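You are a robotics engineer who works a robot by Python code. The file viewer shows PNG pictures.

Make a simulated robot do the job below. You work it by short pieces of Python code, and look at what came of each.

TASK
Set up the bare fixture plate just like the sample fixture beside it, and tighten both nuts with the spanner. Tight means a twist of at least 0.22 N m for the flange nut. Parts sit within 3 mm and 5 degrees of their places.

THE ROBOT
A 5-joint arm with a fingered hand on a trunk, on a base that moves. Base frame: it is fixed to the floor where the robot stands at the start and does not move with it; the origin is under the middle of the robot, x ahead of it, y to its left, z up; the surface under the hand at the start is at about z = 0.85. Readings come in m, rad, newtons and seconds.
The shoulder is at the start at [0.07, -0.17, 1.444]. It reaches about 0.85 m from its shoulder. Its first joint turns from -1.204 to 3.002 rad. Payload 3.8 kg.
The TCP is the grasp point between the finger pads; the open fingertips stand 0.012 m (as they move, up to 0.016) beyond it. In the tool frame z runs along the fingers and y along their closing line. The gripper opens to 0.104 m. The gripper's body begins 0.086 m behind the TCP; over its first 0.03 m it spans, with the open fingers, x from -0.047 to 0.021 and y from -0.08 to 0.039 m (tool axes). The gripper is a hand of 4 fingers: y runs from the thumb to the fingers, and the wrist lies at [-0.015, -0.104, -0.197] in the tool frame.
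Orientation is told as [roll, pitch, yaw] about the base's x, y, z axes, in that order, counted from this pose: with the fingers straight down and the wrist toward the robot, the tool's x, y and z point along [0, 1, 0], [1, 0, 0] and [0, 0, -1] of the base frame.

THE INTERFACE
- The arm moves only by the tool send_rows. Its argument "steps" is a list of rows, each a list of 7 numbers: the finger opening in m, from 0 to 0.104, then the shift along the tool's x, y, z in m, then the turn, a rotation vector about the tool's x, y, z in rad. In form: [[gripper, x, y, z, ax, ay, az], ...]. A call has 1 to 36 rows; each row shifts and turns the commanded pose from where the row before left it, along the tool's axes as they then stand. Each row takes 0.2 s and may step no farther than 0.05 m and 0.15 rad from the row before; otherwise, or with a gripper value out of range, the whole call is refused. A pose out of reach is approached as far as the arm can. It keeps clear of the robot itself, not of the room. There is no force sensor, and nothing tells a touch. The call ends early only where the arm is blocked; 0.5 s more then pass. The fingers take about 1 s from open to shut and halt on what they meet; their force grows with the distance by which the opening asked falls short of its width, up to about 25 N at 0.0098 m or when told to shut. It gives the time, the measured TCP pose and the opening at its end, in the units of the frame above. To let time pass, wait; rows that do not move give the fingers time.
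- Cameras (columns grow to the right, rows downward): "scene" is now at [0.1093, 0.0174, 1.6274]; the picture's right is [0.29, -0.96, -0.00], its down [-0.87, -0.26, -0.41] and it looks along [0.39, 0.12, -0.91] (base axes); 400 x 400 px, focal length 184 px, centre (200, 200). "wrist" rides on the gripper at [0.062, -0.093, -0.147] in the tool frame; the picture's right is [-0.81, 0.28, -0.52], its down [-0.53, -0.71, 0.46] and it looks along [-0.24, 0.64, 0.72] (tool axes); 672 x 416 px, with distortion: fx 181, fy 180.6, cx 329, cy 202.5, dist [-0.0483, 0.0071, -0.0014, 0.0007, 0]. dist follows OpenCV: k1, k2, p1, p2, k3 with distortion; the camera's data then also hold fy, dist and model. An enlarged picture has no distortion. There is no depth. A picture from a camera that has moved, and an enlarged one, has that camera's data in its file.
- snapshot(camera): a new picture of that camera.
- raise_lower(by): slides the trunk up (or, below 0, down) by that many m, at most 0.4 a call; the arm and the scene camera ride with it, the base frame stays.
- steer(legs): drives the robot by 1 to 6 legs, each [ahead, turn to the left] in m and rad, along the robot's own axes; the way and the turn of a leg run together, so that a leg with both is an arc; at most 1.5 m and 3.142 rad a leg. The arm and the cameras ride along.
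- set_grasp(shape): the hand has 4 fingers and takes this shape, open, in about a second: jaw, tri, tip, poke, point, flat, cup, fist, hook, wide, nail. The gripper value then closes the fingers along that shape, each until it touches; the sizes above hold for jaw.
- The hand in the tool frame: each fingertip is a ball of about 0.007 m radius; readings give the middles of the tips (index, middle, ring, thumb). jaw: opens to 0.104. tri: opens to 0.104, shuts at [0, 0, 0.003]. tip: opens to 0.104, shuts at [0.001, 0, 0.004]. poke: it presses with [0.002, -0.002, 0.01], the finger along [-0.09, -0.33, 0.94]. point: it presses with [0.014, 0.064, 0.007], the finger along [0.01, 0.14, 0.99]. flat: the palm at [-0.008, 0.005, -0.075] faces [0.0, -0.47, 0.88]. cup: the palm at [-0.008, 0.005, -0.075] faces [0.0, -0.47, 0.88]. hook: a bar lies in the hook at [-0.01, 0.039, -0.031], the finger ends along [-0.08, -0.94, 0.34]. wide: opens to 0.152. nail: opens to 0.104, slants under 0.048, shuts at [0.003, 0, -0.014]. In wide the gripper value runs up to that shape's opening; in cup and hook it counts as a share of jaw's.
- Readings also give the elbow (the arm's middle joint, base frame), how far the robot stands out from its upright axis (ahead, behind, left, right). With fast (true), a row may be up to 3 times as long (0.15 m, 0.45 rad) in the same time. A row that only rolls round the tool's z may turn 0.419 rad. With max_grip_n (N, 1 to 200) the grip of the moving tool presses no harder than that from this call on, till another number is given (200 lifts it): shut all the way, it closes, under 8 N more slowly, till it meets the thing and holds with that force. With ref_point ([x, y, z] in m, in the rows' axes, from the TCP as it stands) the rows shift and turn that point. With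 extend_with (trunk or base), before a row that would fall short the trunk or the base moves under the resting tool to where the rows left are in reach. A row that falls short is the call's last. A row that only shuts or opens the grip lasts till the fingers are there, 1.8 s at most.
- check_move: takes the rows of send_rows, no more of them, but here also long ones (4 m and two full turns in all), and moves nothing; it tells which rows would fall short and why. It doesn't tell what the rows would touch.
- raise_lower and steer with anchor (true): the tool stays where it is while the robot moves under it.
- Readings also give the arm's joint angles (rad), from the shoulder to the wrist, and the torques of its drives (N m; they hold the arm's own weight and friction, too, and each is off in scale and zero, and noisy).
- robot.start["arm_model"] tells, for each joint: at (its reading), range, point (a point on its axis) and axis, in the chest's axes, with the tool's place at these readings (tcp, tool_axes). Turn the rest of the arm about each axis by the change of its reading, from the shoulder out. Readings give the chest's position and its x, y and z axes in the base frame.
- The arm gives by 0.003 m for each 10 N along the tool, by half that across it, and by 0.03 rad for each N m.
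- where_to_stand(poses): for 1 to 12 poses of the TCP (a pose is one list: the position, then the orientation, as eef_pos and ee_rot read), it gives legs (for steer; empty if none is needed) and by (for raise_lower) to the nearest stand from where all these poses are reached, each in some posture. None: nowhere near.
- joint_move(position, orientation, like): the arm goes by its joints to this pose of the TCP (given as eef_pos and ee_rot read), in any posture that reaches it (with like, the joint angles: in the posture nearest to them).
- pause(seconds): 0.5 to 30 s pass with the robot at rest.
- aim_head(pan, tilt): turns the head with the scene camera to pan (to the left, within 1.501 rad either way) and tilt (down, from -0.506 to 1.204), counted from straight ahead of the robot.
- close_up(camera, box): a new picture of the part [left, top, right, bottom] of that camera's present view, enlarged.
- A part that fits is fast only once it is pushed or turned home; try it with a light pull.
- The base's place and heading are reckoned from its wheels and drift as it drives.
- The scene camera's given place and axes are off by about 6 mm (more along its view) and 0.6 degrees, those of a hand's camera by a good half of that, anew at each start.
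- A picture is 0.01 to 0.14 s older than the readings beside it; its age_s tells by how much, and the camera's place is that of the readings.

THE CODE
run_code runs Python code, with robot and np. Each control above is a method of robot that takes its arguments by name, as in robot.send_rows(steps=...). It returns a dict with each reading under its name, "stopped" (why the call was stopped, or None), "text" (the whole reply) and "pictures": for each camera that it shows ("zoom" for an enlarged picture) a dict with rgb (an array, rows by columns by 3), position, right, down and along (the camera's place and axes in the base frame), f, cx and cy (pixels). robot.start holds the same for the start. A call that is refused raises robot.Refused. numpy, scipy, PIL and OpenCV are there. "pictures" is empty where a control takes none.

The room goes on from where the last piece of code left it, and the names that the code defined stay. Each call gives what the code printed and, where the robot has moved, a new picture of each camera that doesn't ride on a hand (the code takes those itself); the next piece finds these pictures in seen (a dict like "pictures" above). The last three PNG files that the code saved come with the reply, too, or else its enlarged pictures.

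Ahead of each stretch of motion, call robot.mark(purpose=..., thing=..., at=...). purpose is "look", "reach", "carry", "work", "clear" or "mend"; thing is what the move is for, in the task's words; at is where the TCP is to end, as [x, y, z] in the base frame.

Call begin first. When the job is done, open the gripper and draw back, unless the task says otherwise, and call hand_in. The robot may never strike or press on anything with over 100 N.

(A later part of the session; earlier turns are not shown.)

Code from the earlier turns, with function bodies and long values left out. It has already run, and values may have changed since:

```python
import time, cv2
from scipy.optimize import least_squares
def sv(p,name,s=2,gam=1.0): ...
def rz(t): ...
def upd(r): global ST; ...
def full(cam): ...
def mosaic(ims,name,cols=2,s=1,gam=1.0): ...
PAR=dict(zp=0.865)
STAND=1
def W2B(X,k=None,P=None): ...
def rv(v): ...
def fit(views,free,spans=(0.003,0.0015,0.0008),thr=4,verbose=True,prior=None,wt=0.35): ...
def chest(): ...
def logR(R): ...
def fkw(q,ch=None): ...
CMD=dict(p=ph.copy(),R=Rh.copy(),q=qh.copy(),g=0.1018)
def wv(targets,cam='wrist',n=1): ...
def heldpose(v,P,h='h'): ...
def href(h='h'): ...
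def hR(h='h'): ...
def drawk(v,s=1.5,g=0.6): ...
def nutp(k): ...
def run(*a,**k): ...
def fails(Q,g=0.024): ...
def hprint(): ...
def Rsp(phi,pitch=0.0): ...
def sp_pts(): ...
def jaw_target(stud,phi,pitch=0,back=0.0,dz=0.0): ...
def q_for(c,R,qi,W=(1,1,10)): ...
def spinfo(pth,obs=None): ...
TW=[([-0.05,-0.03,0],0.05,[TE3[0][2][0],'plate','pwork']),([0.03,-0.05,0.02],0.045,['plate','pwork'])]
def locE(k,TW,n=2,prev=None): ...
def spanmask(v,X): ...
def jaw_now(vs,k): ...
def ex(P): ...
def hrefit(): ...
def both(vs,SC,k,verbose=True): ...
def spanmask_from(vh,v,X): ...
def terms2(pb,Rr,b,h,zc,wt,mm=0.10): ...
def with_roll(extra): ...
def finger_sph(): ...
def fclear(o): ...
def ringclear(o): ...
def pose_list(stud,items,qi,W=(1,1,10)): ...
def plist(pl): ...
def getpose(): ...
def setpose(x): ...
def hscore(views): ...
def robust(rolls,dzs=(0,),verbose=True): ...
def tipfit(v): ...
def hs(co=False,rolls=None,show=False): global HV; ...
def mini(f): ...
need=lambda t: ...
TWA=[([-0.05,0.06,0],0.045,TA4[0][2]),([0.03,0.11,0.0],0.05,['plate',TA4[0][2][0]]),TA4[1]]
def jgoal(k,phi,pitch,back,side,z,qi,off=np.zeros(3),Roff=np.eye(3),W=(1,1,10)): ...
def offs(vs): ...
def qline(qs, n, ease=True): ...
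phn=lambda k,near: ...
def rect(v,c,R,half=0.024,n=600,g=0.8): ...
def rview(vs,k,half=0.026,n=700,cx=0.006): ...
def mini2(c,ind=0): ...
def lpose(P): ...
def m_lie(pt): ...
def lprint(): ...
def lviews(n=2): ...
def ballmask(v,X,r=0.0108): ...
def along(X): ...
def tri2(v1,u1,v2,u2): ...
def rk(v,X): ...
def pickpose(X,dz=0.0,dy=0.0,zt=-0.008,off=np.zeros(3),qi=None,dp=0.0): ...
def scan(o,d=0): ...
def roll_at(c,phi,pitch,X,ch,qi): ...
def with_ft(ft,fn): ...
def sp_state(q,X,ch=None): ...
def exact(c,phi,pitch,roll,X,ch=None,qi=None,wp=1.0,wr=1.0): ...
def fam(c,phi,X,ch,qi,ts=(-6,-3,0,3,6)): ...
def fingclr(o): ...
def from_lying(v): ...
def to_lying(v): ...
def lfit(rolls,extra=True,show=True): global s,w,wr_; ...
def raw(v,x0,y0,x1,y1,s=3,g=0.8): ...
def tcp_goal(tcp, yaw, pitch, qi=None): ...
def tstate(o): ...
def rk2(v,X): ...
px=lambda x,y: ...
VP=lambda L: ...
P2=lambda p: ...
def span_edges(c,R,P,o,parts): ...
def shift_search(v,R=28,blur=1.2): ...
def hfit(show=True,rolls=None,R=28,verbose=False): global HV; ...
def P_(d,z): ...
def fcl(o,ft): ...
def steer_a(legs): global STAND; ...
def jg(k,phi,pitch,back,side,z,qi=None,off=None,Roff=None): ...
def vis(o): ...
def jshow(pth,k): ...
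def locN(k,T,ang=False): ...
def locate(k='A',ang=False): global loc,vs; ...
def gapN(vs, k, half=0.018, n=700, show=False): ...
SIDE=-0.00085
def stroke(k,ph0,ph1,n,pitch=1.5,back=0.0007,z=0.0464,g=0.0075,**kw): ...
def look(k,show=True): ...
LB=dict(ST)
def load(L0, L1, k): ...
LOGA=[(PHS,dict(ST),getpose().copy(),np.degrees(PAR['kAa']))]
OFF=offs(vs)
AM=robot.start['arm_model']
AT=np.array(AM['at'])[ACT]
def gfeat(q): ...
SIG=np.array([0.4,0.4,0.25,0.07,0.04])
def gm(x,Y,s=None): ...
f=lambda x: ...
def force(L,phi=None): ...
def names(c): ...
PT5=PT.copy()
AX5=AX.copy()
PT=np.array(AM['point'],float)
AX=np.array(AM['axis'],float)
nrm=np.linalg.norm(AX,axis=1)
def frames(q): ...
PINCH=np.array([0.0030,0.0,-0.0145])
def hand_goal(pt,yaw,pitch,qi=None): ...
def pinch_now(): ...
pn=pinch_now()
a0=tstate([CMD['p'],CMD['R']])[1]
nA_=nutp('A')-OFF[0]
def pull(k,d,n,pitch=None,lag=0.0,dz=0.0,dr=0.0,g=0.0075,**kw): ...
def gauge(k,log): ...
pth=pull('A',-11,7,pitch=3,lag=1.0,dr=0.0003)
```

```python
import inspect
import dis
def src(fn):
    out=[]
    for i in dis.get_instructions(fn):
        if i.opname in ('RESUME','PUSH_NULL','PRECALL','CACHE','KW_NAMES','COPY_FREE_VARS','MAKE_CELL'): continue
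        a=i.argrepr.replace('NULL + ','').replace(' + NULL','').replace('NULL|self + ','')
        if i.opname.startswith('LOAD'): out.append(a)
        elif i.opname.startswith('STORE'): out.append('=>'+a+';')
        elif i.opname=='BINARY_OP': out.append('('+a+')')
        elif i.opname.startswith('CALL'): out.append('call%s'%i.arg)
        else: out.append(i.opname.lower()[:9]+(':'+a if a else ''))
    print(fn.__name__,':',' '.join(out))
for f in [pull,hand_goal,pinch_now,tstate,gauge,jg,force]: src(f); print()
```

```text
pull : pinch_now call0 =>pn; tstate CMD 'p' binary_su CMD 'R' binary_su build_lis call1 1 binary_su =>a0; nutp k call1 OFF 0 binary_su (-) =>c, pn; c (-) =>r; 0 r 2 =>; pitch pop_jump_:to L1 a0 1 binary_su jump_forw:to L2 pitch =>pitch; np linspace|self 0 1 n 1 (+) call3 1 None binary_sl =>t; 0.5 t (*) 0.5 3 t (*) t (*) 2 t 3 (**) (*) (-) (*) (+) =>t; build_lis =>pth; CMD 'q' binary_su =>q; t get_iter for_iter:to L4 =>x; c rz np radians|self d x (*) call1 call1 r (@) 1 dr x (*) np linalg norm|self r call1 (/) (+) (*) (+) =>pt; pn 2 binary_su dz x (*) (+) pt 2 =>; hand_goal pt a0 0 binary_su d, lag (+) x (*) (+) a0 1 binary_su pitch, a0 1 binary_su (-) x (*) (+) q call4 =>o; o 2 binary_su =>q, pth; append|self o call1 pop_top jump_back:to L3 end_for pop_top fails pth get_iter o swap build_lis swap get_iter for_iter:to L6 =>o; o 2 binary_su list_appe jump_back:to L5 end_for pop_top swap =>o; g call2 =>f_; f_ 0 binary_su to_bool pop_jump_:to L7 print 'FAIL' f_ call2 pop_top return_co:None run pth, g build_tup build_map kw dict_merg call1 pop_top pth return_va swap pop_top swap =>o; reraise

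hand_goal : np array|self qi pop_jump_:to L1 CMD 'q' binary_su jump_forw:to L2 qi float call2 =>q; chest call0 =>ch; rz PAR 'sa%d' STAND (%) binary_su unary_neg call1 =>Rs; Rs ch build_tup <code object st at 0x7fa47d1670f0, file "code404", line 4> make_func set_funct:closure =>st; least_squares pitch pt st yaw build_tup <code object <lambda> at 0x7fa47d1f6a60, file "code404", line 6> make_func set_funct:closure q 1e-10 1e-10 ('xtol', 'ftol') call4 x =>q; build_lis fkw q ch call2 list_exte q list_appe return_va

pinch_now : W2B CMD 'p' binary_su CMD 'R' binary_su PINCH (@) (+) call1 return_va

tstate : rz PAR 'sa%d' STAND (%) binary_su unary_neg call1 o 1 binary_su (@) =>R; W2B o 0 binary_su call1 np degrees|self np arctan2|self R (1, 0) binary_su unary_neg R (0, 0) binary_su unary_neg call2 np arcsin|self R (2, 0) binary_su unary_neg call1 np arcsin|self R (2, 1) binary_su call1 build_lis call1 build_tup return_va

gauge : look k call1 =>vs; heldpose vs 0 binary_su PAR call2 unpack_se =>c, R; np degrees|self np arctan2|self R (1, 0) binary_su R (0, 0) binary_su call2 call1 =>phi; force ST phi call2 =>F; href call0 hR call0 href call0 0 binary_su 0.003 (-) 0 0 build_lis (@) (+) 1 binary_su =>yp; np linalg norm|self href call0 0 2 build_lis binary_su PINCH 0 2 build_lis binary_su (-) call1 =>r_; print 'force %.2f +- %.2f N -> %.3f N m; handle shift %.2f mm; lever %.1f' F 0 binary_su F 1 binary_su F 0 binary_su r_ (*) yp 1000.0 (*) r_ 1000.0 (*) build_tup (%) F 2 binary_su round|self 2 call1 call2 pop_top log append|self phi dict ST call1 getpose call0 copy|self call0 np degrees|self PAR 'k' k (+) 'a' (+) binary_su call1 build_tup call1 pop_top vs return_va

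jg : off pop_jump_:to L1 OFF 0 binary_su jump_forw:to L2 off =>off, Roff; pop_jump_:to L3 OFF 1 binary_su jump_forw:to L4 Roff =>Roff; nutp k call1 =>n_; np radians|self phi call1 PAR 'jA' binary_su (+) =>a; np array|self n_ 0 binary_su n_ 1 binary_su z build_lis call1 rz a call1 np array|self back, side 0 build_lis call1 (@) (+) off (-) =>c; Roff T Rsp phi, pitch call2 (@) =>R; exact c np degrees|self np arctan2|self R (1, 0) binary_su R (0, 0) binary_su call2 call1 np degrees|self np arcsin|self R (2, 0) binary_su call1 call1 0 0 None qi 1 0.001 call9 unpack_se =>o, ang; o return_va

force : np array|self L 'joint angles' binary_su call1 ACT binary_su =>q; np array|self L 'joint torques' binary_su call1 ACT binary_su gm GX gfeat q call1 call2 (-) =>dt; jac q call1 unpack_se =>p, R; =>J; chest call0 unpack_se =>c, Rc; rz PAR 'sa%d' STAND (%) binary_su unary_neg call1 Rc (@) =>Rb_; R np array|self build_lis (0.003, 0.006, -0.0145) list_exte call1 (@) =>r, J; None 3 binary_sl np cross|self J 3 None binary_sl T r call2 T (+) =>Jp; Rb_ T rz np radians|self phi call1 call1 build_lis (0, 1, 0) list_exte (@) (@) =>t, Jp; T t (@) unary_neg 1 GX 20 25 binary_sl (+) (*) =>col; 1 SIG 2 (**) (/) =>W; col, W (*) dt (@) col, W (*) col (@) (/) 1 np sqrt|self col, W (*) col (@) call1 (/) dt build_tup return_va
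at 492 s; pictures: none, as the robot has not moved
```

```python
def plan_pull(k,d,n,pitch=None,lag=0.,dz=0.,dr=0.):
    pn=pinch_now(); a0=tstate([CMD['p'],CMD['R']])[1]; c=nutp(k)-OFF[0]; r=pn-c; r[2]=0
    pitch=a0[1] if pitch is None else pitch
    t=np.linspace(0,1,n+1)[1:]; t=0.5*t+0.5*(3*t*t-2*t**3); pth=[]; q=CMD['q']
    for x in t:
        pt=c+rz(np.radians(d*x))@r*(1+dr*x/np.linalg.norm(r)); pt[2]=pn[2]+dz*x
        o=hand_goal(pt,a0[0]+(d+lag)*x,a0[1]+(pitch-a0[1])*x,q); q=o[2]; pth.append(o)
    return pth
print(tstate([CMD['p'],CMD['R']]), CMD['q'], pinch_now())
for d,pitch,lag in [(-10,3,0),(-10,0,0),(-10,0,3),(-15,0,3),(-15,-2,3),(-20,-2,4),(-20,0,6),(-25,-3,6),(-20,-4,0)]:
    p=plan_pull('A',d,5,pitch,lag)
    print(d,pitch,lag, tstate(p[-1])[1].round(1), p[-1][2].round(3))
```

```text
(array([-0.0368,  0.0382,  0.0318]), array([-144.4548,    3.0077,    4.5001])) [-0.1525  0.5027  1.4756 -1.8552  2.2616] [-0.0344  0.0413  0.0461]
-10 3 0 [-154.5    3.     7.1] [-0.047  0.468  1.36  -1.944  2.362]
-10 0 0 [-154.5   -0.     5.6] [-0.08   0.471  1.407 -1.917  2.409]
-10 0 3 [-151.5   -0.     4.4] [-0.108  0.478  1.444 -1.89   2.379]
-15 0 3 [-156.5   -0.     5.9] [-0.052  0.461  1.38  -1.934  2.429]
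-15 -2 3 [-156.5   -2.     4.7] [-0.076  0.463  1.412 -1.914  2.461]
-20 -2 4 [-160.5   -2.     5.9] [-0.025  0.45   1.354 -1.947  2.5  ]
-20 0 6 [-158.5   -0.     6.1] [-0.022  0.452  1.349 -1.949  2.449]
-25 -3 6 [-163.5   -3.     6.1] [ 0.005  0.44   1.321 -1.959  2.546]
-20 -4 0 [-164.5   -4.     6.5] [-0.007  0.443  1.326 -1.961  2.572]
at 492 s; pictures: none, as the robot has not moved
```

```python
p=plan_pull('A',-12,5,0,2); robot.mark(purpose='work',thing='first flange nut: tighten with the spanner',at=[float(x) for x in p[-1][0]])
pull('A',-12,5,0,2)
x=getpose().copy(); x[4]-=3; setpose(x)
PAR['kAa']-=np.radians(11)
vs=gauge('A',LOGA)
```

```text
t 493.6 bench mm [-42.8  50.   32.7] err mm [ 0.5 -1.1  1. ] rot err [ 1. -2.  2.] yaw -64.4 tilt 5.4 open 0.0102 chest z 1.4782 tq [5.15, 7.86, 4.06, -0.17, 0.07]
   jaw [ 69.     1.12 -14.08] pinch [ -2.     1.27 -14.35] yaw -0.12 pitch -0.22 roll 5.68
   score 1.56 opening 0.0102 [[2.5, 11.5, -12.5], [3.4, -12.5, -15.8]]
views [(55, 0.45), (42, 0.51), (14, 0.45), (43, 0.53)]
kAa=-288.29(18.09)
jaw from nut: back 1.54 side -0.71 z 46.46 | phi -154.44 nut -16.52 nut-jaw 2.76 pitch 0.1 roll -0.2 | vision-reading [-1.2  0.5 -0.5]
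force 2.66 +- 0.37 N -> 0.175 N m; handle shift 1.26 mm; lever 66.0 [1.73 0.01 0.76 0.39 0.  ]
at 494 s; pictures: scene, r.png
```

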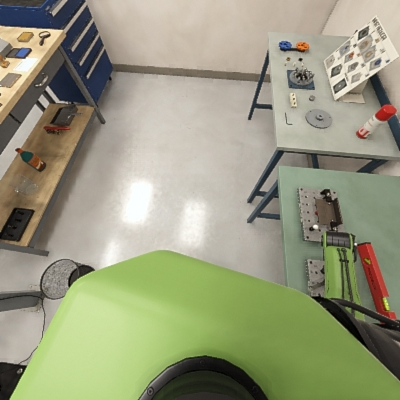

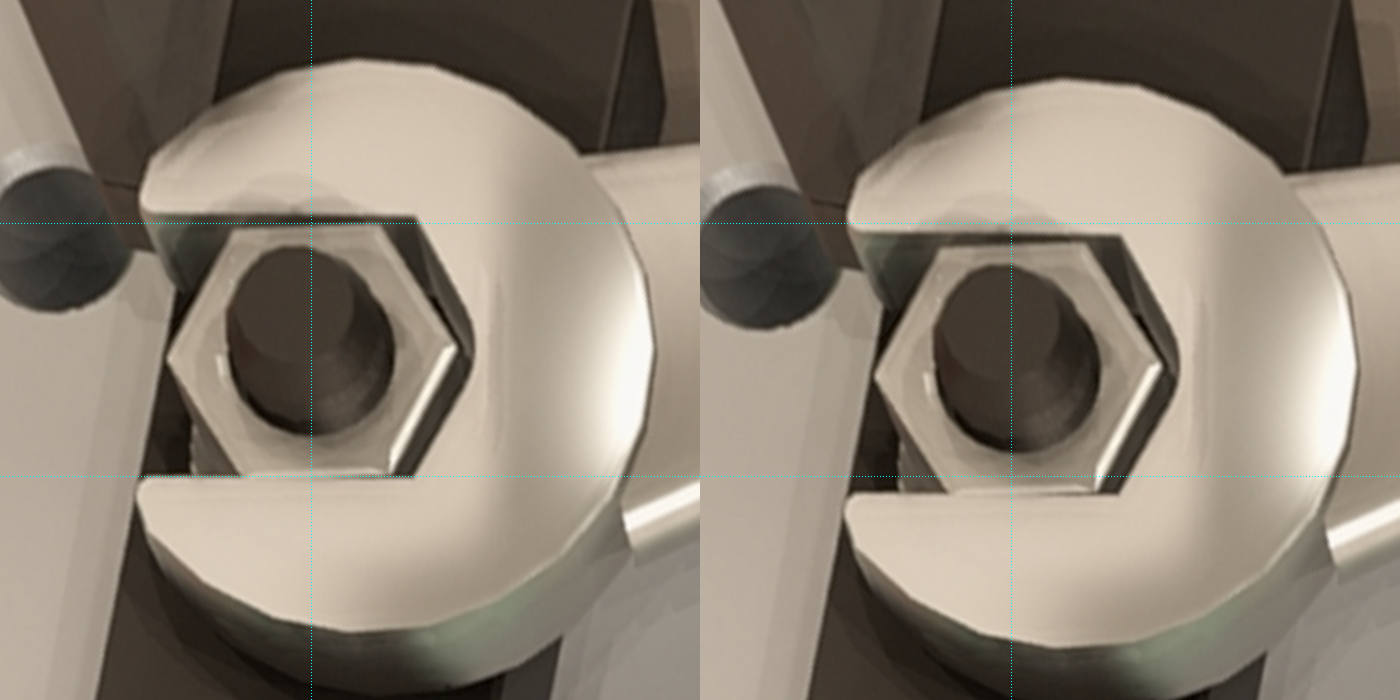

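```python
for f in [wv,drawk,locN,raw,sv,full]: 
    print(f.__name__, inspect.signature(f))
src(locate); src(locN)
print([k for k in PAR if not (k.startswith('nw') or k.startswith('ns') or k[:2] in('sx','sy','sa'))])
r=robot.snapshot(camera='wrist')
from PIL import Image
Image.fromarray(r['pictures']['wrist']['rgb']).resize((1344,832)).save('w.png')
```

```text
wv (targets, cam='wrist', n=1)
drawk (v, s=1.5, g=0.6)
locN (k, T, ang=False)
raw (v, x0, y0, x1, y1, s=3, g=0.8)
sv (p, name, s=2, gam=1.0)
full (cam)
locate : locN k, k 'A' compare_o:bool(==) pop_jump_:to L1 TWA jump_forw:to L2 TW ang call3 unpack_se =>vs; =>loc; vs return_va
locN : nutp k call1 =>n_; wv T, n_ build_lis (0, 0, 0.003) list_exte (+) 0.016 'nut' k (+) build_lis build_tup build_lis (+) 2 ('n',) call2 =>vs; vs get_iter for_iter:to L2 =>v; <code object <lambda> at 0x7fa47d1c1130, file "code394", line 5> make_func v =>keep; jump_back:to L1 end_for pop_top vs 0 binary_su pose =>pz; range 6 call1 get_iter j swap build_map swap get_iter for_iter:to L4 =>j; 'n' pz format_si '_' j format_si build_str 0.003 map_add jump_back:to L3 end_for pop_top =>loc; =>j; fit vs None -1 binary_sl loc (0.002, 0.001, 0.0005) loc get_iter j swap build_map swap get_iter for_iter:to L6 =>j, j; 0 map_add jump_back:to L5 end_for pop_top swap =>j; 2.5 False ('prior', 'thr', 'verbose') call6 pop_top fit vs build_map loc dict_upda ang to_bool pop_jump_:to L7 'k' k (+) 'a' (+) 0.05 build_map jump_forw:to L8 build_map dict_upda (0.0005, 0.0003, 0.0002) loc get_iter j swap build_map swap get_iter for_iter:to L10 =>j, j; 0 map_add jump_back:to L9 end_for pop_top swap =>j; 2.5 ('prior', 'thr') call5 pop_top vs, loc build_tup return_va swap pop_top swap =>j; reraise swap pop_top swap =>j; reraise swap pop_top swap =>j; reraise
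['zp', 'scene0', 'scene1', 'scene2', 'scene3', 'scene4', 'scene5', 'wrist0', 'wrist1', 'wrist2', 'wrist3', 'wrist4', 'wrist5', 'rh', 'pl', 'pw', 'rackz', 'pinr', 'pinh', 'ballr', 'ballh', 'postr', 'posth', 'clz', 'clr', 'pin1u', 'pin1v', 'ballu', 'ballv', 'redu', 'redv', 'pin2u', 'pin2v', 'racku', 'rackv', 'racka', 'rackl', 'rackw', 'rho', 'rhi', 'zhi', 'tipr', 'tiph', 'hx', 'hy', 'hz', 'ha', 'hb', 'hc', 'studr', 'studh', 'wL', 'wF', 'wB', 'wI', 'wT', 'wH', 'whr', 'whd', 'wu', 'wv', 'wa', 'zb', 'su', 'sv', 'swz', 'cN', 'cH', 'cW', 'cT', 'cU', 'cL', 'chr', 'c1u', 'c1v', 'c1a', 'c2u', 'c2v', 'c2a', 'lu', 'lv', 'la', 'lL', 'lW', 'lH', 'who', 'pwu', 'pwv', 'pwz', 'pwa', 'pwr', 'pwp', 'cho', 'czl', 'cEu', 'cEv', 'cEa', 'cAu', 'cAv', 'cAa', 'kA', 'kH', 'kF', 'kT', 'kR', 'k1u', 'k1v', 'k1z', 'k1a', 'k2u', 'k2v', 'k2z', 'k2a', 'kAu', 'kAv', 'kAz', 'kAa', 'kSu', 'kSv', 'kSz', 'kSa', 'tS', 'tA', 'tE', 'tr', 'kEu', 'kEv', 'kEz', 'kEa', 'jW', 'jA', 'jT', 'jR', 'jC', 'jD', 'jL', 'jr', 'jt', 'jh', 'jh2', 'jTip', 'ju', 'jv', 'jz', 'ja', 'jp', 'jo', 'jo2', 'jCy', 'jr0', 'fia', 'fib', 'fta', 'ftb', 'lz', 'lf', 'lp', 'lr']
at 494 s; pictures: w.png
```

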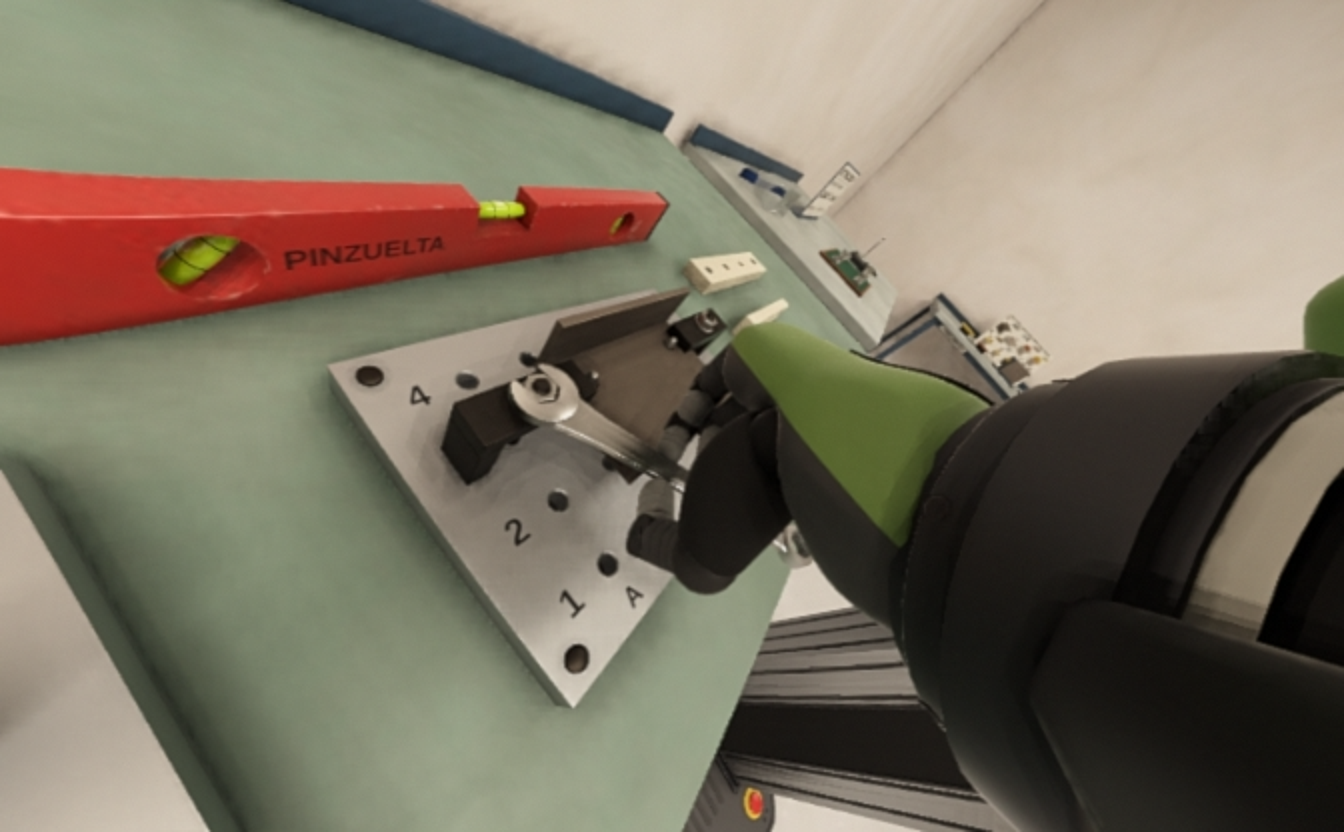

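```python
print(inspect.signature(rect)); src(rect); print(TWA); print(TW)
print({k:round(PAR[k],4) for k in ['cAu','cAv','cAa','cEu','cEv','cEa','cN','cH','cW','cT','cU','cL','c1a','c2a','kAz','kEz','kSz']})
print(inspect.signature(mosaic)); src(wv)
```

```text
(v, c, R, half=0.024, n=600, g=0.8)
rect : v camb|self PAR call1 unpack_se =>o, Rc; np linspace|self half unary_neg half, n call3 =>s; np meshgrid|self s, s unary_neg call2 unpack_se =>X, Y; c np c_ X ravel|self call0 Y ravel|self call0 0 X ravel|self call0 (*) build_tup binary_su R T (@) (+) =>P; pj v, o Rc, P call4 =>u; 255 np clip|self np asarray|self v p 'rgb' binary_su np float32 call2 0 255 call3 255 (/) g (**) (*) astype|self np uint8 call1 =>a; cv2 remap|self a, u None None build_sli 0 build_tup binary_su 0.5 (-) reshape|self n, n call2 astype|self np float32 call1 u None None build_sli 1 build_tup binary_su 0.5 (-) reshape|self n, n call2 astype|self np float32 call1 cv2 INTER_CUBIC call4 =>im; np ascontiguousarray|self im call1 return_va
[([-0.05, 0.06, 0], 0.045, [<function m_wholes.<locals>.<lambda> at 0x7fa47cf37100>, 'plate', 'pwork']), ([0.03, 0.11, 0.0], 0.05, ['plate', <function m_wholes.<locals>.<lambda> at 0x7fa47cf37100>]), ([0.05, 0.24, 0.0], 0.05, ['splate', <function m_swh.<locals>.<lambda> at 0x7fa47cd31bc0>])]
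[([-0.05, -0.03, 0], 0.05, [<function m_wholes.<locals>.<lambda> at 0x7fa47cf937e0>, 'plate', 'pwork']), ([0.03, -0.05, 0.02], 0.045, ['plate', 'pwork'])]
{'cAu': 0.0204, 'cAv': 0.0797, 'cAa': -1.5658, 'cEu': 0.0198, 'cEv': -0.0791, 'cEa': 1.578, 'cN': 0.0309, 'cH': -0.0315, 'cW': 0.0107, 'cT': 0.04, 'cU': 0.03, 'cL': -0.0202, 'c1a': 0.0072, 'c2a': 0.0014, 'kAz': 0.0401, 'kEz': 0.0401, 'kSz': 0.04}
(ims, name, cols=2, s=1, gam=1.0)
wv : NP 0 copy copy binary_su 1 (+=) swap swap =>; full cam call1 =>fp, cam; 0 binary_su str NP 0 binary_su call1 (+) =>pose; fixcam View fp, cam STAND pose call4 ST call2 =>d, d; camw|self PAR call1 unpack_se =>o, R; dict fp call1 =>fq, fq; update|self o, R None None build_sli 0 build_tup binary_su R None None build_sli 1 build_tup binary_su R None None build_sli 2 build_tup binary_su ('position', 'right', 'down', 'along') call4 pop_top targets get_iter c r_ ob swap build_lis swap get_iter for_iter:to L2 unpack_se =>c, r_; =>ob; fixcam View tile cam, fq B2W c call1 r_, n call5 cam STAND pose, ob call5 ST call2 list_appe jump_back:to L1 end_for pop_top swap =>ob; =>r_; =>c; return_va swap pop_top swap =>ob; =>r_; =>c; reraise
at 494 s; pictures: none, as the robot has not moved
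```

```python
def clampview(k,T=None,save=True):
    n_=nutp(k)
    T=(TWA if k=='A' else TW) if T is None else T
    vs=wv(T+[(np.array([n_[0],n_[1],0.04]),0.042,['nut'+k])],n=2)
    pz=vs[0].pose; loc={'n%s_%d'%(pz,j):0.003 for j in range(6)}
    fit(vs[:-1],loc,(0.002,0.001,0.0005),prior={j:0 for j in loc},thr=2.5,verbose=False)
    half=0.04;n=800
    im=rect(vs[-1],np.array([n_[0],n_[1],0.040]),np.eye(3),half,n,0.5)
    cu,cv_,ca=PAR['c%su'%k],PAR['c%sv'%k],PAR['c%sa'%k]
    pts=np.array([[PAR['cN'],PAR['cW']],[PAR['cN'],-PAR['cW']],[PAR['cH'],-PAR['cW']],[PAR['cH'],PAR['cW']]])
    P=pts@rz(ca)[:2,:2].T+[cu,cv_]
    px=np.c_[(P[:,0]-n_[0]+half)/(2*half)*n,(half-(P[:,1]-n_[1]))/(2*half)*n]
    for p_ in px: cv2.circle(im,(int(p_[0]),int(p_[1])),3,(255,255,0),-1)
    for i in range(4):
        for t in np.linspace(0,1,14): 
            p_=px[i]*(1-t)+px[(i+1)%4]*t; cv2.circle(im,(int(p_[0]),int(p_[1])),1,(255,255,0),-1)
    if save: Image.fromarray(im).save('c.png')
    return im
_=clampview('A')
```

```text
at 494 s; pictures: c.png
```

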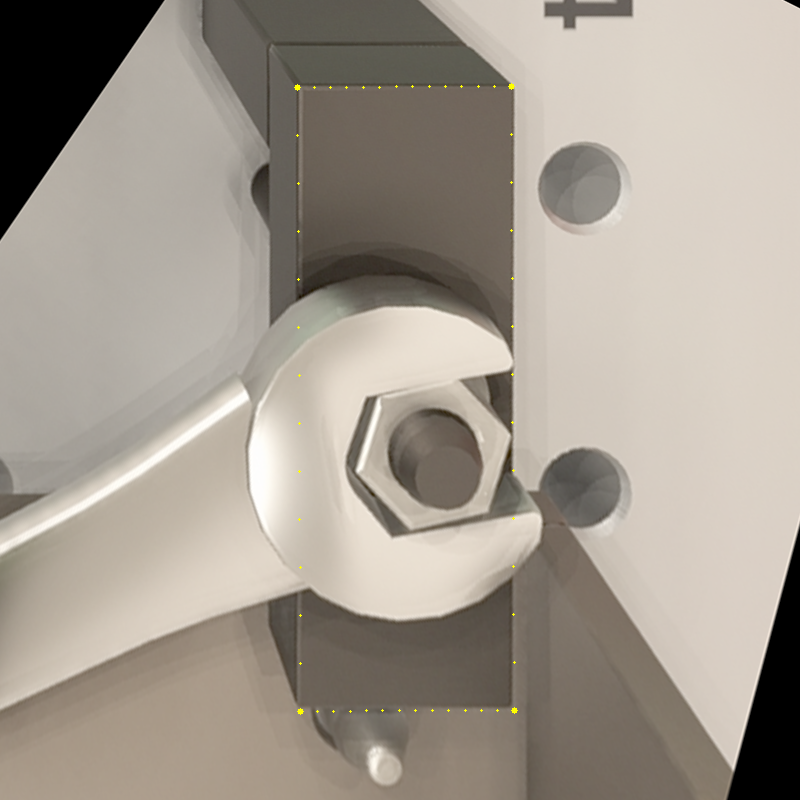

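```python
print(tstate([CMD['p'],CMD['R']]), CMD['q'], pinch_now())
for d,pitch,lag in [(-10,-3,3),(-12,-4,3),(-14,-4,5),(-14,-5,3),(-16,-6,4),(-18,-7,4)]:
    p=plan_pull('A',d,5,pitch,lag)
    print(d,pitch,lag, tstate(p[-1])[1].round(1), p[-1][2].round(3), fails([o[2] for o in p],0.0075)[0])
jshow(plan_pull('A',-16,4,-6,4),'A')
```

```text
(array([-0.0433,  0.0511,  0.0318]), array([-154.4681,   -0.0011,    5.3839])) [-0.0776  0.4693  1.4079 -1.9174  2.4094] [-0.0412  0.0536  0.0462]
-10 -3 3 [-161.5   -3.     5.5] [-0.023  0.447  1.356 -1.945  2.526] []
-12 -4 3 [-163.5   -4.     5.5] [-0.01   0.442  1.341 -1.951  2.562] []
-14 -4 5 [-163.5   -4.     5.3] [-0.006  0.44   1.34  -1.949  2.561] []
-14 -5 3 [-165.5   -5.     5.6] [ 0.003  0.437  1.326 -1.956  2.597] []
-16 -6 4 [-166.5   -6.     5. ] [ 0.005  0.435  1.327 -1.953  2.623] []
-18 -7 4 [-168.5   -7.     5. ] [ 0.019  0.43   1.311 -1.957  2.658] []
back 2.0 side -2.8 z 47.5 phi -156.8 pitch -1.2 roll -0.3 jawtilt -0.6 | ring bottom 37.7, 120 from ball | finger flange 60.2 other 4.7 [-0.06  0.46  1.39 -1.93  2.45]
back 2.3 side -4.2 z 49.6 phi -160.3 pitch -3.0 roll -0.4 jawtilt -1.2 | ring bottom 35.1, 130 from ball | finger flange 64.5 other 5.2 [-0.04  0.45  1.37 -1.94  2.52]
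back 2.6 side -5.5 z 51.6 phi -163.9 pitch -4.7 roll -0.6 jawtilt -1.8 | ring bottom 32.5, 141 from ball | finger flange 68.2 other 5.9 [-0.01  0.44  1.35 -1.95  2.58]
back 2.9 side -6.5 z 53.0 phi -166.3 pitch -6.0 roll -0.7 jawtilt -2.2 | ring bottom 30.7, 148 from ball | finger flange 70.4 other 7.3 [ 0.01  0.43  1.33 -1.95  2.62]
at 494 s; pictures: scene
```

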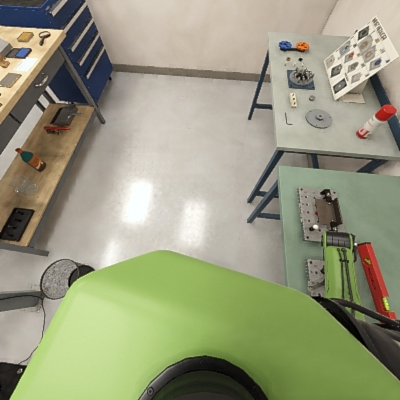

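```python
p=plan_pull('A',-14,5,-4,3); robot.mark(purpose='work',thing='first flange nut: tighten with the spanner',at=[float(x) for x in p[-1][0]])
pull('A',-14,5,-4,3)
x=getpose().copy(); x[4]-=4; x[3]-=2.5; setpose(x)
PAR['kAa']-=np.radians(12)
vs=gauge('A',LOGA)
```

```text
t 495.1 bench mm [-47.4  66.4  31.7] err mm [-0.3 -0.9  0. ] rot err [-2. -4. -2.] yaw -75.8 tilt 7.7 open 0.0102 chest z 1.4782 tq [5.83, 7.2, 4.47, 0.01, 0.02]
   jaw [ 68.29   0.5  -10.88] pinch [ -2.61   2.83 -13.76] yaw -1.88 pitch -2.32 roll 3.16
   score 3.55 opening 0.0102 [[2.5, 11.5, -12.5], [3.4, -12.5, -15.8]]
views [(31, 0.4), (30, 0.47), (14, 0.59), (42, 0.93)]
kAa=-532.17(17.67)
jaw from nut: back 2.91 side -4.26 z 46.90 | phi -163.95 nut -30.49 nut-jaw -1.70 pitch -1.8 roll 3.6 | vision-reading [-0.7  0.1 -0.7]
force 3.56 +- 0.35 N -> 0.233 N m; handle shift 2.64 mm; lever 65.4 [ 1.24 -0.33  1.15  0.62 -0.05]
at 495 s; pictures: scene, r.png
```

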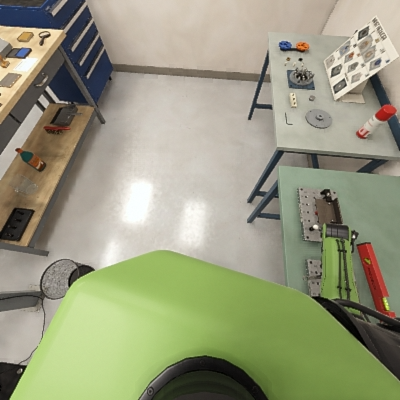

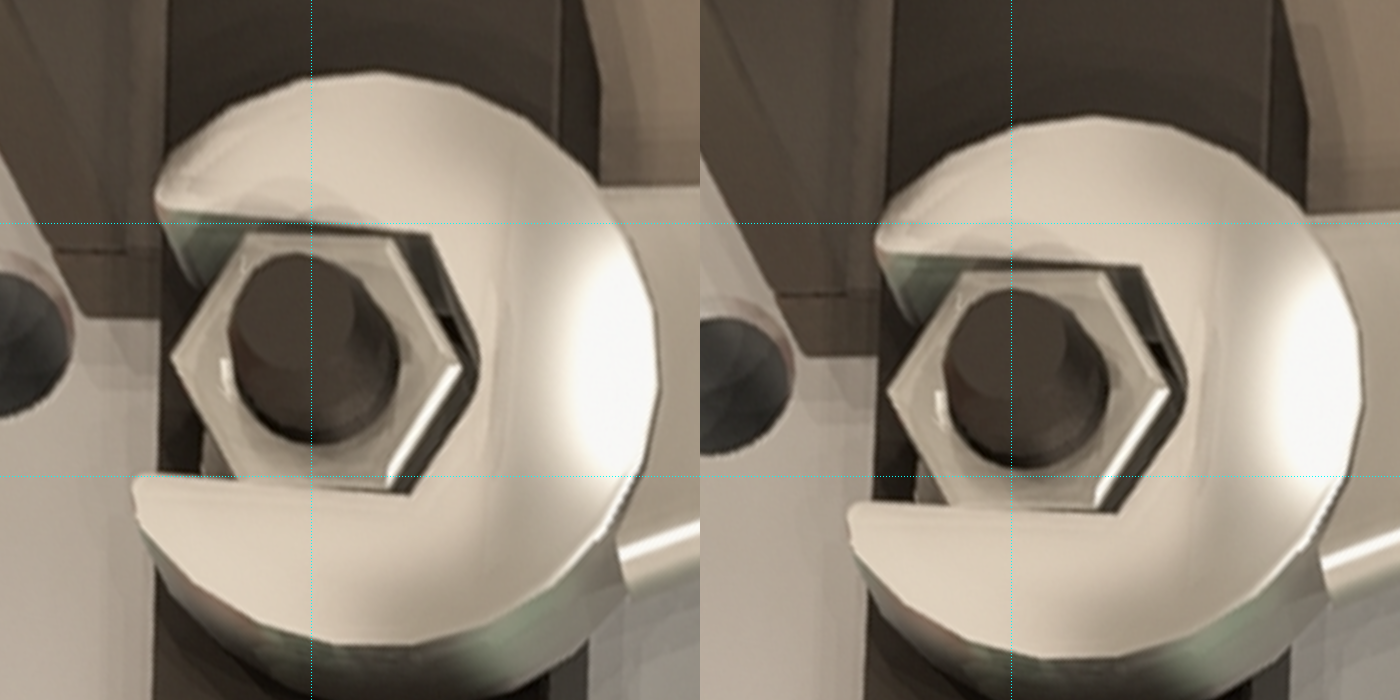

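```python
LOGA.pop()
print(getpose())
setpose(np.array([-0.002,0.0015,-0.0143,-3.2,-4.0,5.5])); hprint()
vs=gauge('A',LOGA)
```

```text
[-0.0026  0.0028 -0.0138 -1.8787 -2.3248  3.158 ]
   jaw [68.72 -2.45 -9.35] pinch [ -2.    1.5 -14.3] yaw -3.20 pitch -4.00 roll 5.49
   jaw [ 66.18  -3.94 -10.41] pinch [ -4.59   1.44 -12.53] yaw -4.34 pitch -1.72 roll 0.95
   score 3.49 opening 0.0102 [[2.5, 11.5, -12.5], [3.4, -12.5, -15.8]]
views [(33, 0.39), (30, 0.41), (14, 0.68), (34, 0.95)]
kAa=-532.82(20.39)
jaw from nut: back 5.49 side -8.29 z 45.73 | phi -161.44 nut -30.53 nut-jaw -4.24 pitch -2.0 roll 6.0 | vision-reading [-0.7  0.1 -0.7]
force 3.63 +- 0.36 N -> 0.230 N m; handle shift 0.84 mm; lever 63.3 [ 1.24 -0.33  1.15  0.62 -0.05]
at 495 s; pictures: r.png
```

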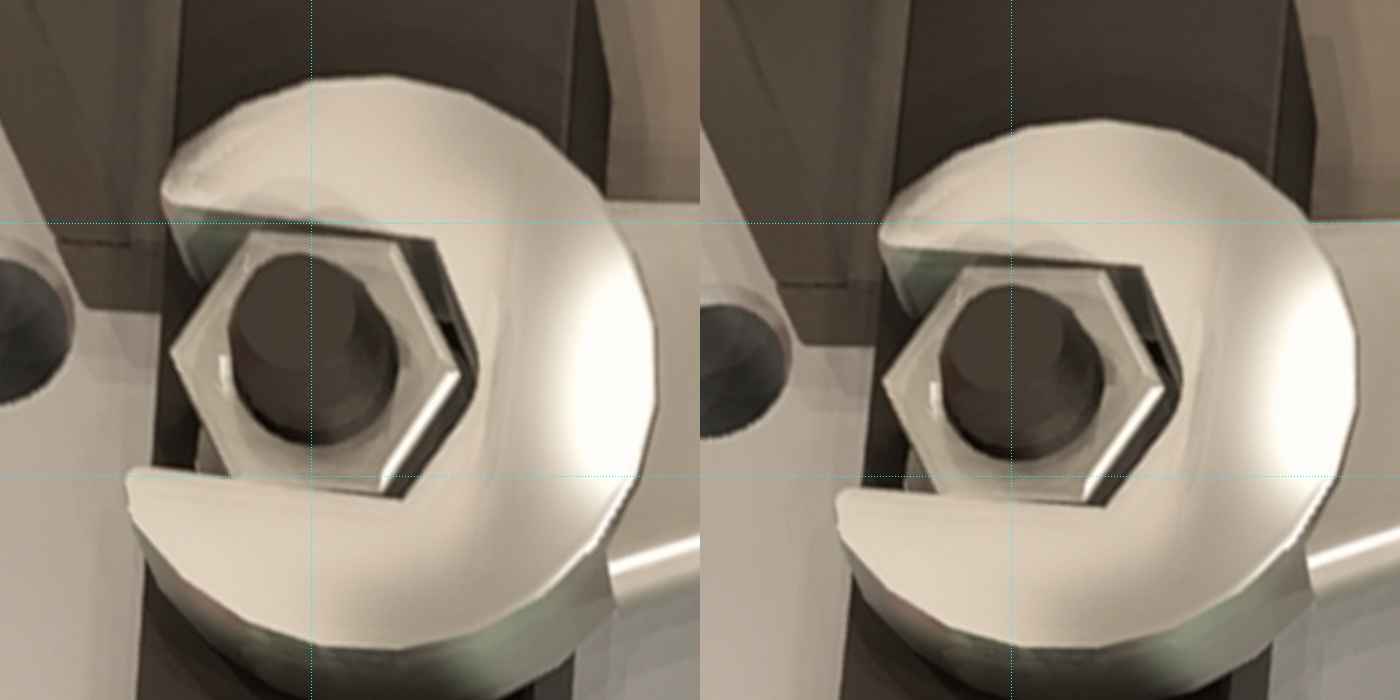

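```python
LOGA.pop()
setpose(np.array([-0.002,0.0015,-0.0143,2.6,-4.0,5.5])); hprint()
vs=gauge('A',LOGA)
```

```text
jaw [68.75  4.71 -9.35] pinch [ -2.    1.5 -14.3] yaw 2.60 pitch -4.00 roll 5.49
   jaw [68.7   4.11 -9.33] pinch [ -2.09   1.53 -14.28] yaw 2.09 pitch -3.99 roll 5.93
   score 1.55 opening 0.0102 [[2.5, 11.5, -12.5], [3.4, -12.5, -15.8]]
views [(31, 0.45), (30, 0.61), (14, 0.11), (41, 1.44)]
kAa=-540.82(17.98)
jaw from nut: back 1.58 side -0.52 z 45.96 | phi -168.13 nut -30.99 nut-jaw 1.98 pitch -0.5 roll 0.4 | vision-reading [-0.7  0.1 -0.6]
force 3.45 +- 0.33 N -> 0.227 N m; handle shift 1.72 mm; lever 65.9 [ 1.24 -0.33  1.15  0.62 -0.05]
at 495 s; pictures: r.png
```

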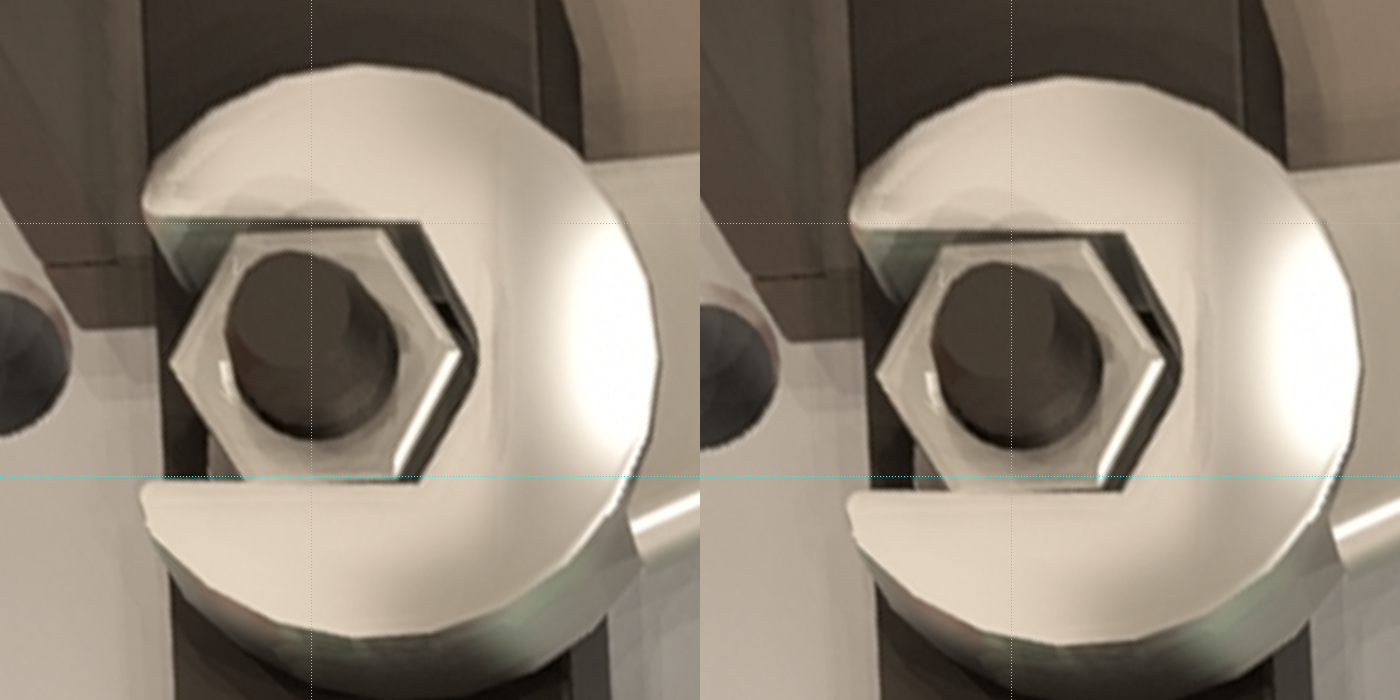

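```python
print(tstate([CMD['p'],CMD['R']]), CMD['q'], pinch_now())
for d,pitch,lag in [(-10,-6,0),(-10,-6,2),(-15,-7,0),(-15,-8,2),(-20,-8,0),(-20,-9,0),(-20,-10,0),(-25,-10,0),(-25,-11,0),(-25,-10,3),(-30,-11,3),(-30,-12,3),(-30,-13,3)]:
    p=plan_pull('A',d,5,pitch,lag)
    print(d,pitch,lag, tstate(p[-1])[1].round(1), p[-1][2].round(3), fails([o[2] for o in p],0.0075)[0])
```

```text
(array([-0.047 ,  0.0672,  0.0315]), array([-165.4518,   -3.9971,    6.3065])) [ 0.0164  0.4366  1.3051 -1.9652  2.581 ] [-0.0455  0.0693  0.0461]
-10 -6 0 [-175.5   -6.     9.4] [ 0.141  0.412  1.127 -2.009  2.709] []
-10 -6 2 [-173.5   -6.     8.1] [ 0.112  0.416  1.176 -1.996  2.69 ] []
-15 -7 0 [179.5  -7.   11.4] [ 0.217  0.403  1.004 -2.018  2.771] []
-15 -8 2 [-178.5   -8.     9. ] [ 0.168  0.406  1.093 -2.004  2.769] []
-20 -8 0 [174.5  -8.   13.5] [ 0.308  0.395  0.847 -2.009  2.83 ] []
-20 -9 0 [174.5  -9.   12.6] [ 0.29   0.395  0.881 -2.009  2.847] []
-20 -10 0 [174.5 -10.   11.7] [ 0.272  0.395  0.916 -2.008  2.864] []
-25 -10 0 [169.5 -10.   14.7] [ 0.399  0.39   0.685 -1.977  2.905] []
-25 -11 0 [169.5 -11.   13.8] [ 0.378  0.389  0.726 -1.982  2.921] []
-25 -10 3 [172.5 -10.   12.4] [ 0.326  0.392  0.827 -1.994  2.88 ] []
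-30 -11 3 [167.5 -11.   14.2] [ 0.441  0.389  0.615 -1.949  2.937] []
-30 -12 3 [167.5 -12.   13.4] [ 0.418  0.388  0.66  -1.957  2.953] []
-30 -13 3 [167.5 -13.   12.5] [ 0.395  0.387  0.706 -1.964  2.97 ] []
at 495 s; pictures: scene
```

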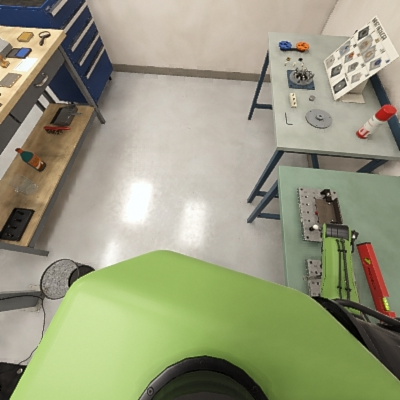

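```python
p=plan_pull('A',-9,4,-6,5); print(tstate(p[-1])[1].round(1), p[-1][2].round(3))
robot.mark(purpose='work',thing='first flange nut: tighten with the spanner',at=[float(x) for x in p[-1][0]])
pull('A',-9,4,-6,5)
x=getpose().copy(); x[4]-=2; x[3]+=4.7; setpose(x)
PAR['kAa']-=np.radians(8.5)
vs=gauge('A',LOGA); print(SIG)
```

```text
[-169.5   -6.     5.8] [ 0.057  0.424  1.263 -1.969  2.651]
t 496.2 bench mm [-48.3  78.3  31.8] err mm [-0.8  0.2  0.3] rot err [2. 2. 4.] yaw -79.5 tilt 8.2 open 0.0102 chest z 1.4782 tq [7.73, 7.16, 4.18, -0.06, 0.09]
   jaw [68.16 10.66 -6.48] pinch [ -1.79   1.22 -14.22] yaw 7.69 pitch -6.25 roll 4.43
   score 1.35 opening 0.0102 [[2.5, 11.5, -12.5], [3.4, -12.5, -15.8]]
views [(34, 0.48), (27, 0.74), (16, 0.69), (40, 0.5)]
kAa=-699.01(19.63)
jaw from nut: back 1.50 side -0.28 z 46.06 | phi -177.67 nut -40.05 nut-jaw 2.46 pitch -0.5 roll 0.2 | vision-reading [-1.  -0.2 -0.4]
force 3.32 +- 0.32 N -> 0.218 N m; handle shift 2.00 mm; lever 65.6 [ 2.63 -0.24  0.83  0.55  0.02]
[0.4  0.4  0.25 0.07 0.04]
at 496 s; pictures: scene, r.png
```

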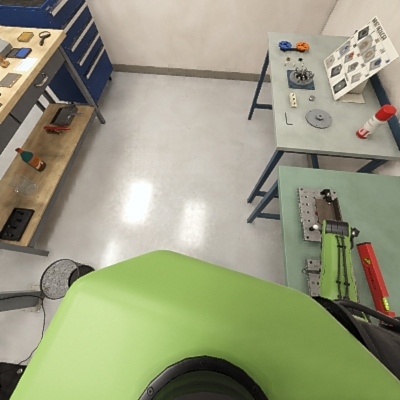

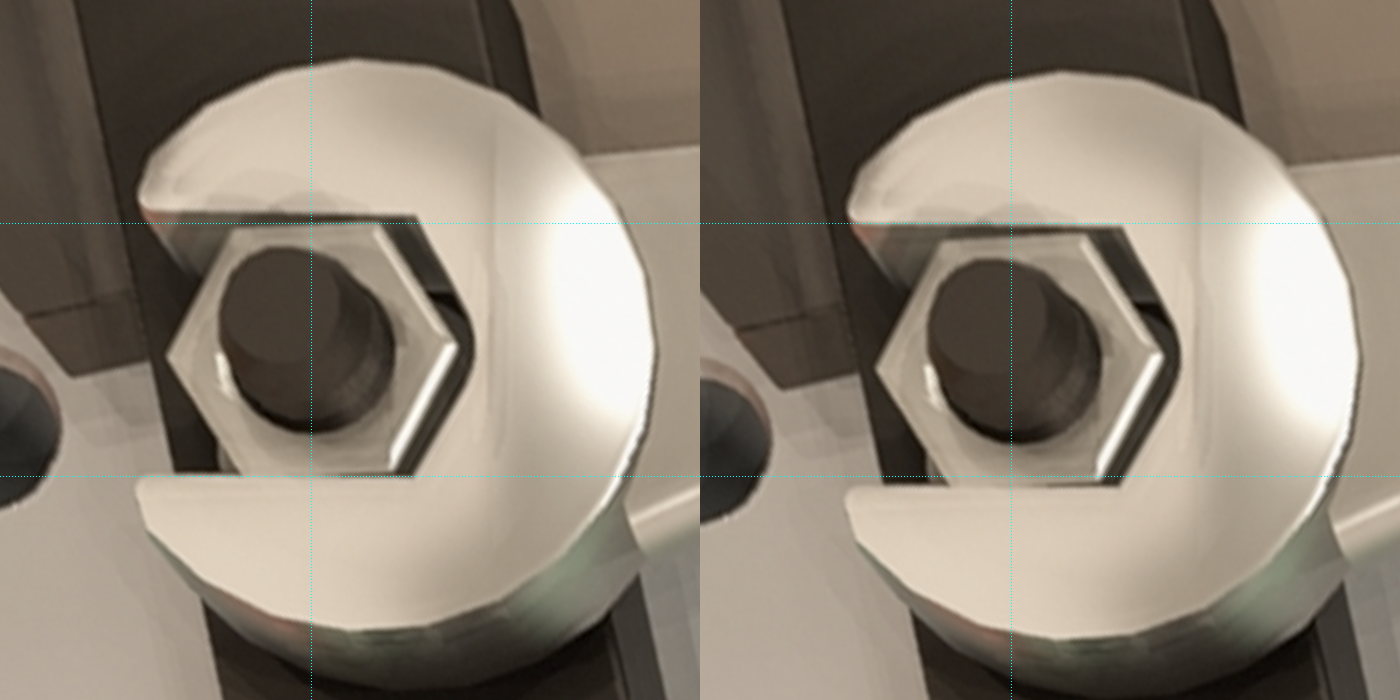

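```python
p=plan_pull('A',4.0,2,-5.5,-4.8); print(tstate(p[-1])[1].round(1), p[-1][2].round(3))
robot.mark(purpose='work',thing='first flange nut: free the spanner for a second bite',at=[float(x) for x in p[-1][0]])
pull('A',4.0,2,-5.5,-4.8)
x=getpose().copy(); x[4]+=0.5; x[3]-=3; x[1]-=0.0012; setpose(x)
vs=gauge('A',LOGA)
```

```text
[-170.3   -5.5    7.2] [ 0.066  0.425  1.24  -1.984  2.651]
t 497.8 bench mm [-46.4  73.7  31.2] err mm [ 1.   0.5 -0.5] rot err [ 0. -0.  2.] yaw -80.5 tilt 9.1 open 0.0101 chest z 1.4782 tq [5.69, 8.48, 3.54, -0.6, 0.08]
   jaw [68.7   4.96 -7.75] pinch [ -1.83  -0.01 -14.26] yaw 4.03 pitch -5.25 roll 4.51
   score 1.40 opening 0.0101 [[2.8, 11.1, -13.9], [3.1, -14.1, -14.9]]
views [(32, 0.37), (25, 0.37), (14, 0.28), (42, 0.96)]
kAa=-684.07(19.99)
jaw from nut: back 1.42 side -0.56 z 45.81 | phi -174.74 nut -39.19 nut-jaw 0.39 pitch -0.9 roll 2.3 | vision-reading [-2.3 -0.8 -0.4]
force 0.32 +- 0.33 N -> 0.021 N m; handle shift 0.36 mm; lever 66.0 [0.54 1.05 0.24 0.04 0.01]
at 498 s; pictures: scene, r.png
```

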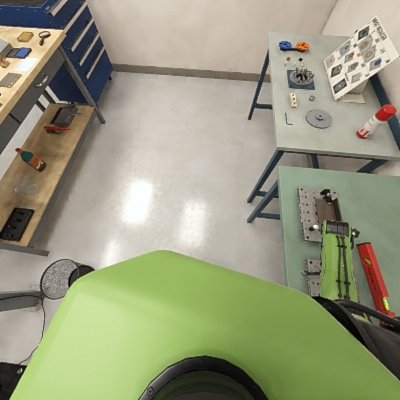

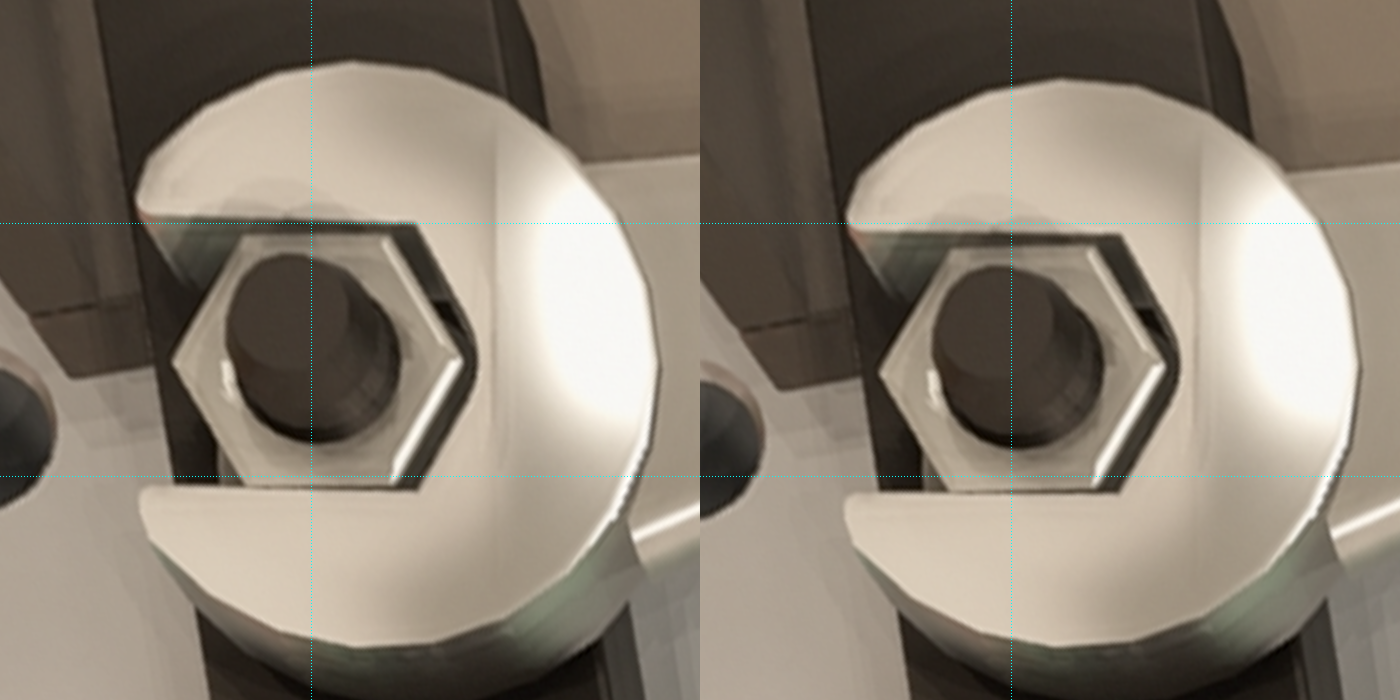

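```python
OFF=offs(vs)
p=plan_pull('A',0,3,-6.5,0,dz=0.011)
for o in p: print(tstate(o)[1].round(1), o[2].round(3))
jshow(p,'A')
print('next bite', phn('A',-115))
x0=getpose().copy()
for ip,iy in [(-5,4),(-5,0),(0,0),(3,-1)]:
    x=x0.copy(); x[4]=ip; x[3]=iy; setpose(x)
    for pt in (0,):
        o=jg('A',phn('A',-115),pt,0.0012,SIDE,0.0465,qi=np.array([-0.35,0.62,1.55,-1.58,1.9]))
        print(ip,iy,tstate(o)[1].round(1)); jshow([o],'A')
setpose(x0)
```

```text
[-170.3   -5.8    7.2] [ 0.06   0.427  1.259 -1.996  2.655]
[-170.3   -6.2    7.2] [ 0.053  0.431  1.282 -2.011  2.66 ]
[-170.3   -6.5    7.2] [ 0.048  0.433  1.299 -2.022  2.663]
back 1.4 side -0.6 z 49.4 phi -174.7 pitch -1.2 roll 2.4 jawtilt 2.0 | ring bottom 39.6, 163 from ball | finger flange 72.8 other 12.2 [ 0.06  0.43  1.26 -2.    2.66]
back 1.4 side -0.5 z 54.4 phi -174.7 pitch -1.6 roll 2.3 jawtilt 1.9 | ring bottom 43.4, 163 from ball | finger flange 72.8 other 15.8 [ 0.05  0.43  1.28 -2.01  2.66]
back 1.4 side -0.5 z 58.0 phi -174.7 pitch -1.9 roll 2.3 jawtilt 1.8 | ring bottom 46.3, 163 from ball | finger flange 72.9 other 18.7 [ 0.05  0.43  1.3  -2.02  2.66]
next bite -114.35211443316885
-5 4 [-110.7   -5.1   -1.6]
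back 1.2 side -0.8 z 46.5 phi -114.4 pitch 0.0 roll -6.3 jawtilt -6.1 | ring bottom 39.8, 27 from ball | finger flange 5.2 other 5.9 [-0.53  0.68  1.71 -1.32  2.09]
-5 0 [-114.6   -5.    -1.1]
back 1.2 side -0.8 z 46.5 phi -114.4 pitch 0.0 roll -5.4 jawtilt -5.2 | ring bottom 39.8, 27 from ball | finger flange 6.2 other 5.9 [-0.5   0.67  1.7  -1.37  2.13]
0 0 [-114.5   -0.     0.4]
back 1.2 side -0.8 z 46.5 phi -114.4 pitch 0.0 roll -3.9 jawtilt -3.8 | ring bottom 39.8, 27 from ball | finger flange 6.3 other 5.5 [-0.44  0.65  1.67 -1.46  2.03]
3 -1 [-115.6    3.     1.2]
back 1.2 side -0.8 z 46.5 phi -114.4 pitch 0.0 roll -3.2 jawtilt -3.1 | ring bottom 39.8, 27 from ball | finger flange 6.4 other 5.2 [-0.4   0.63  1.64 -1.52  1.99]
at 498 s; pictures: none, as the robot has not moved
```

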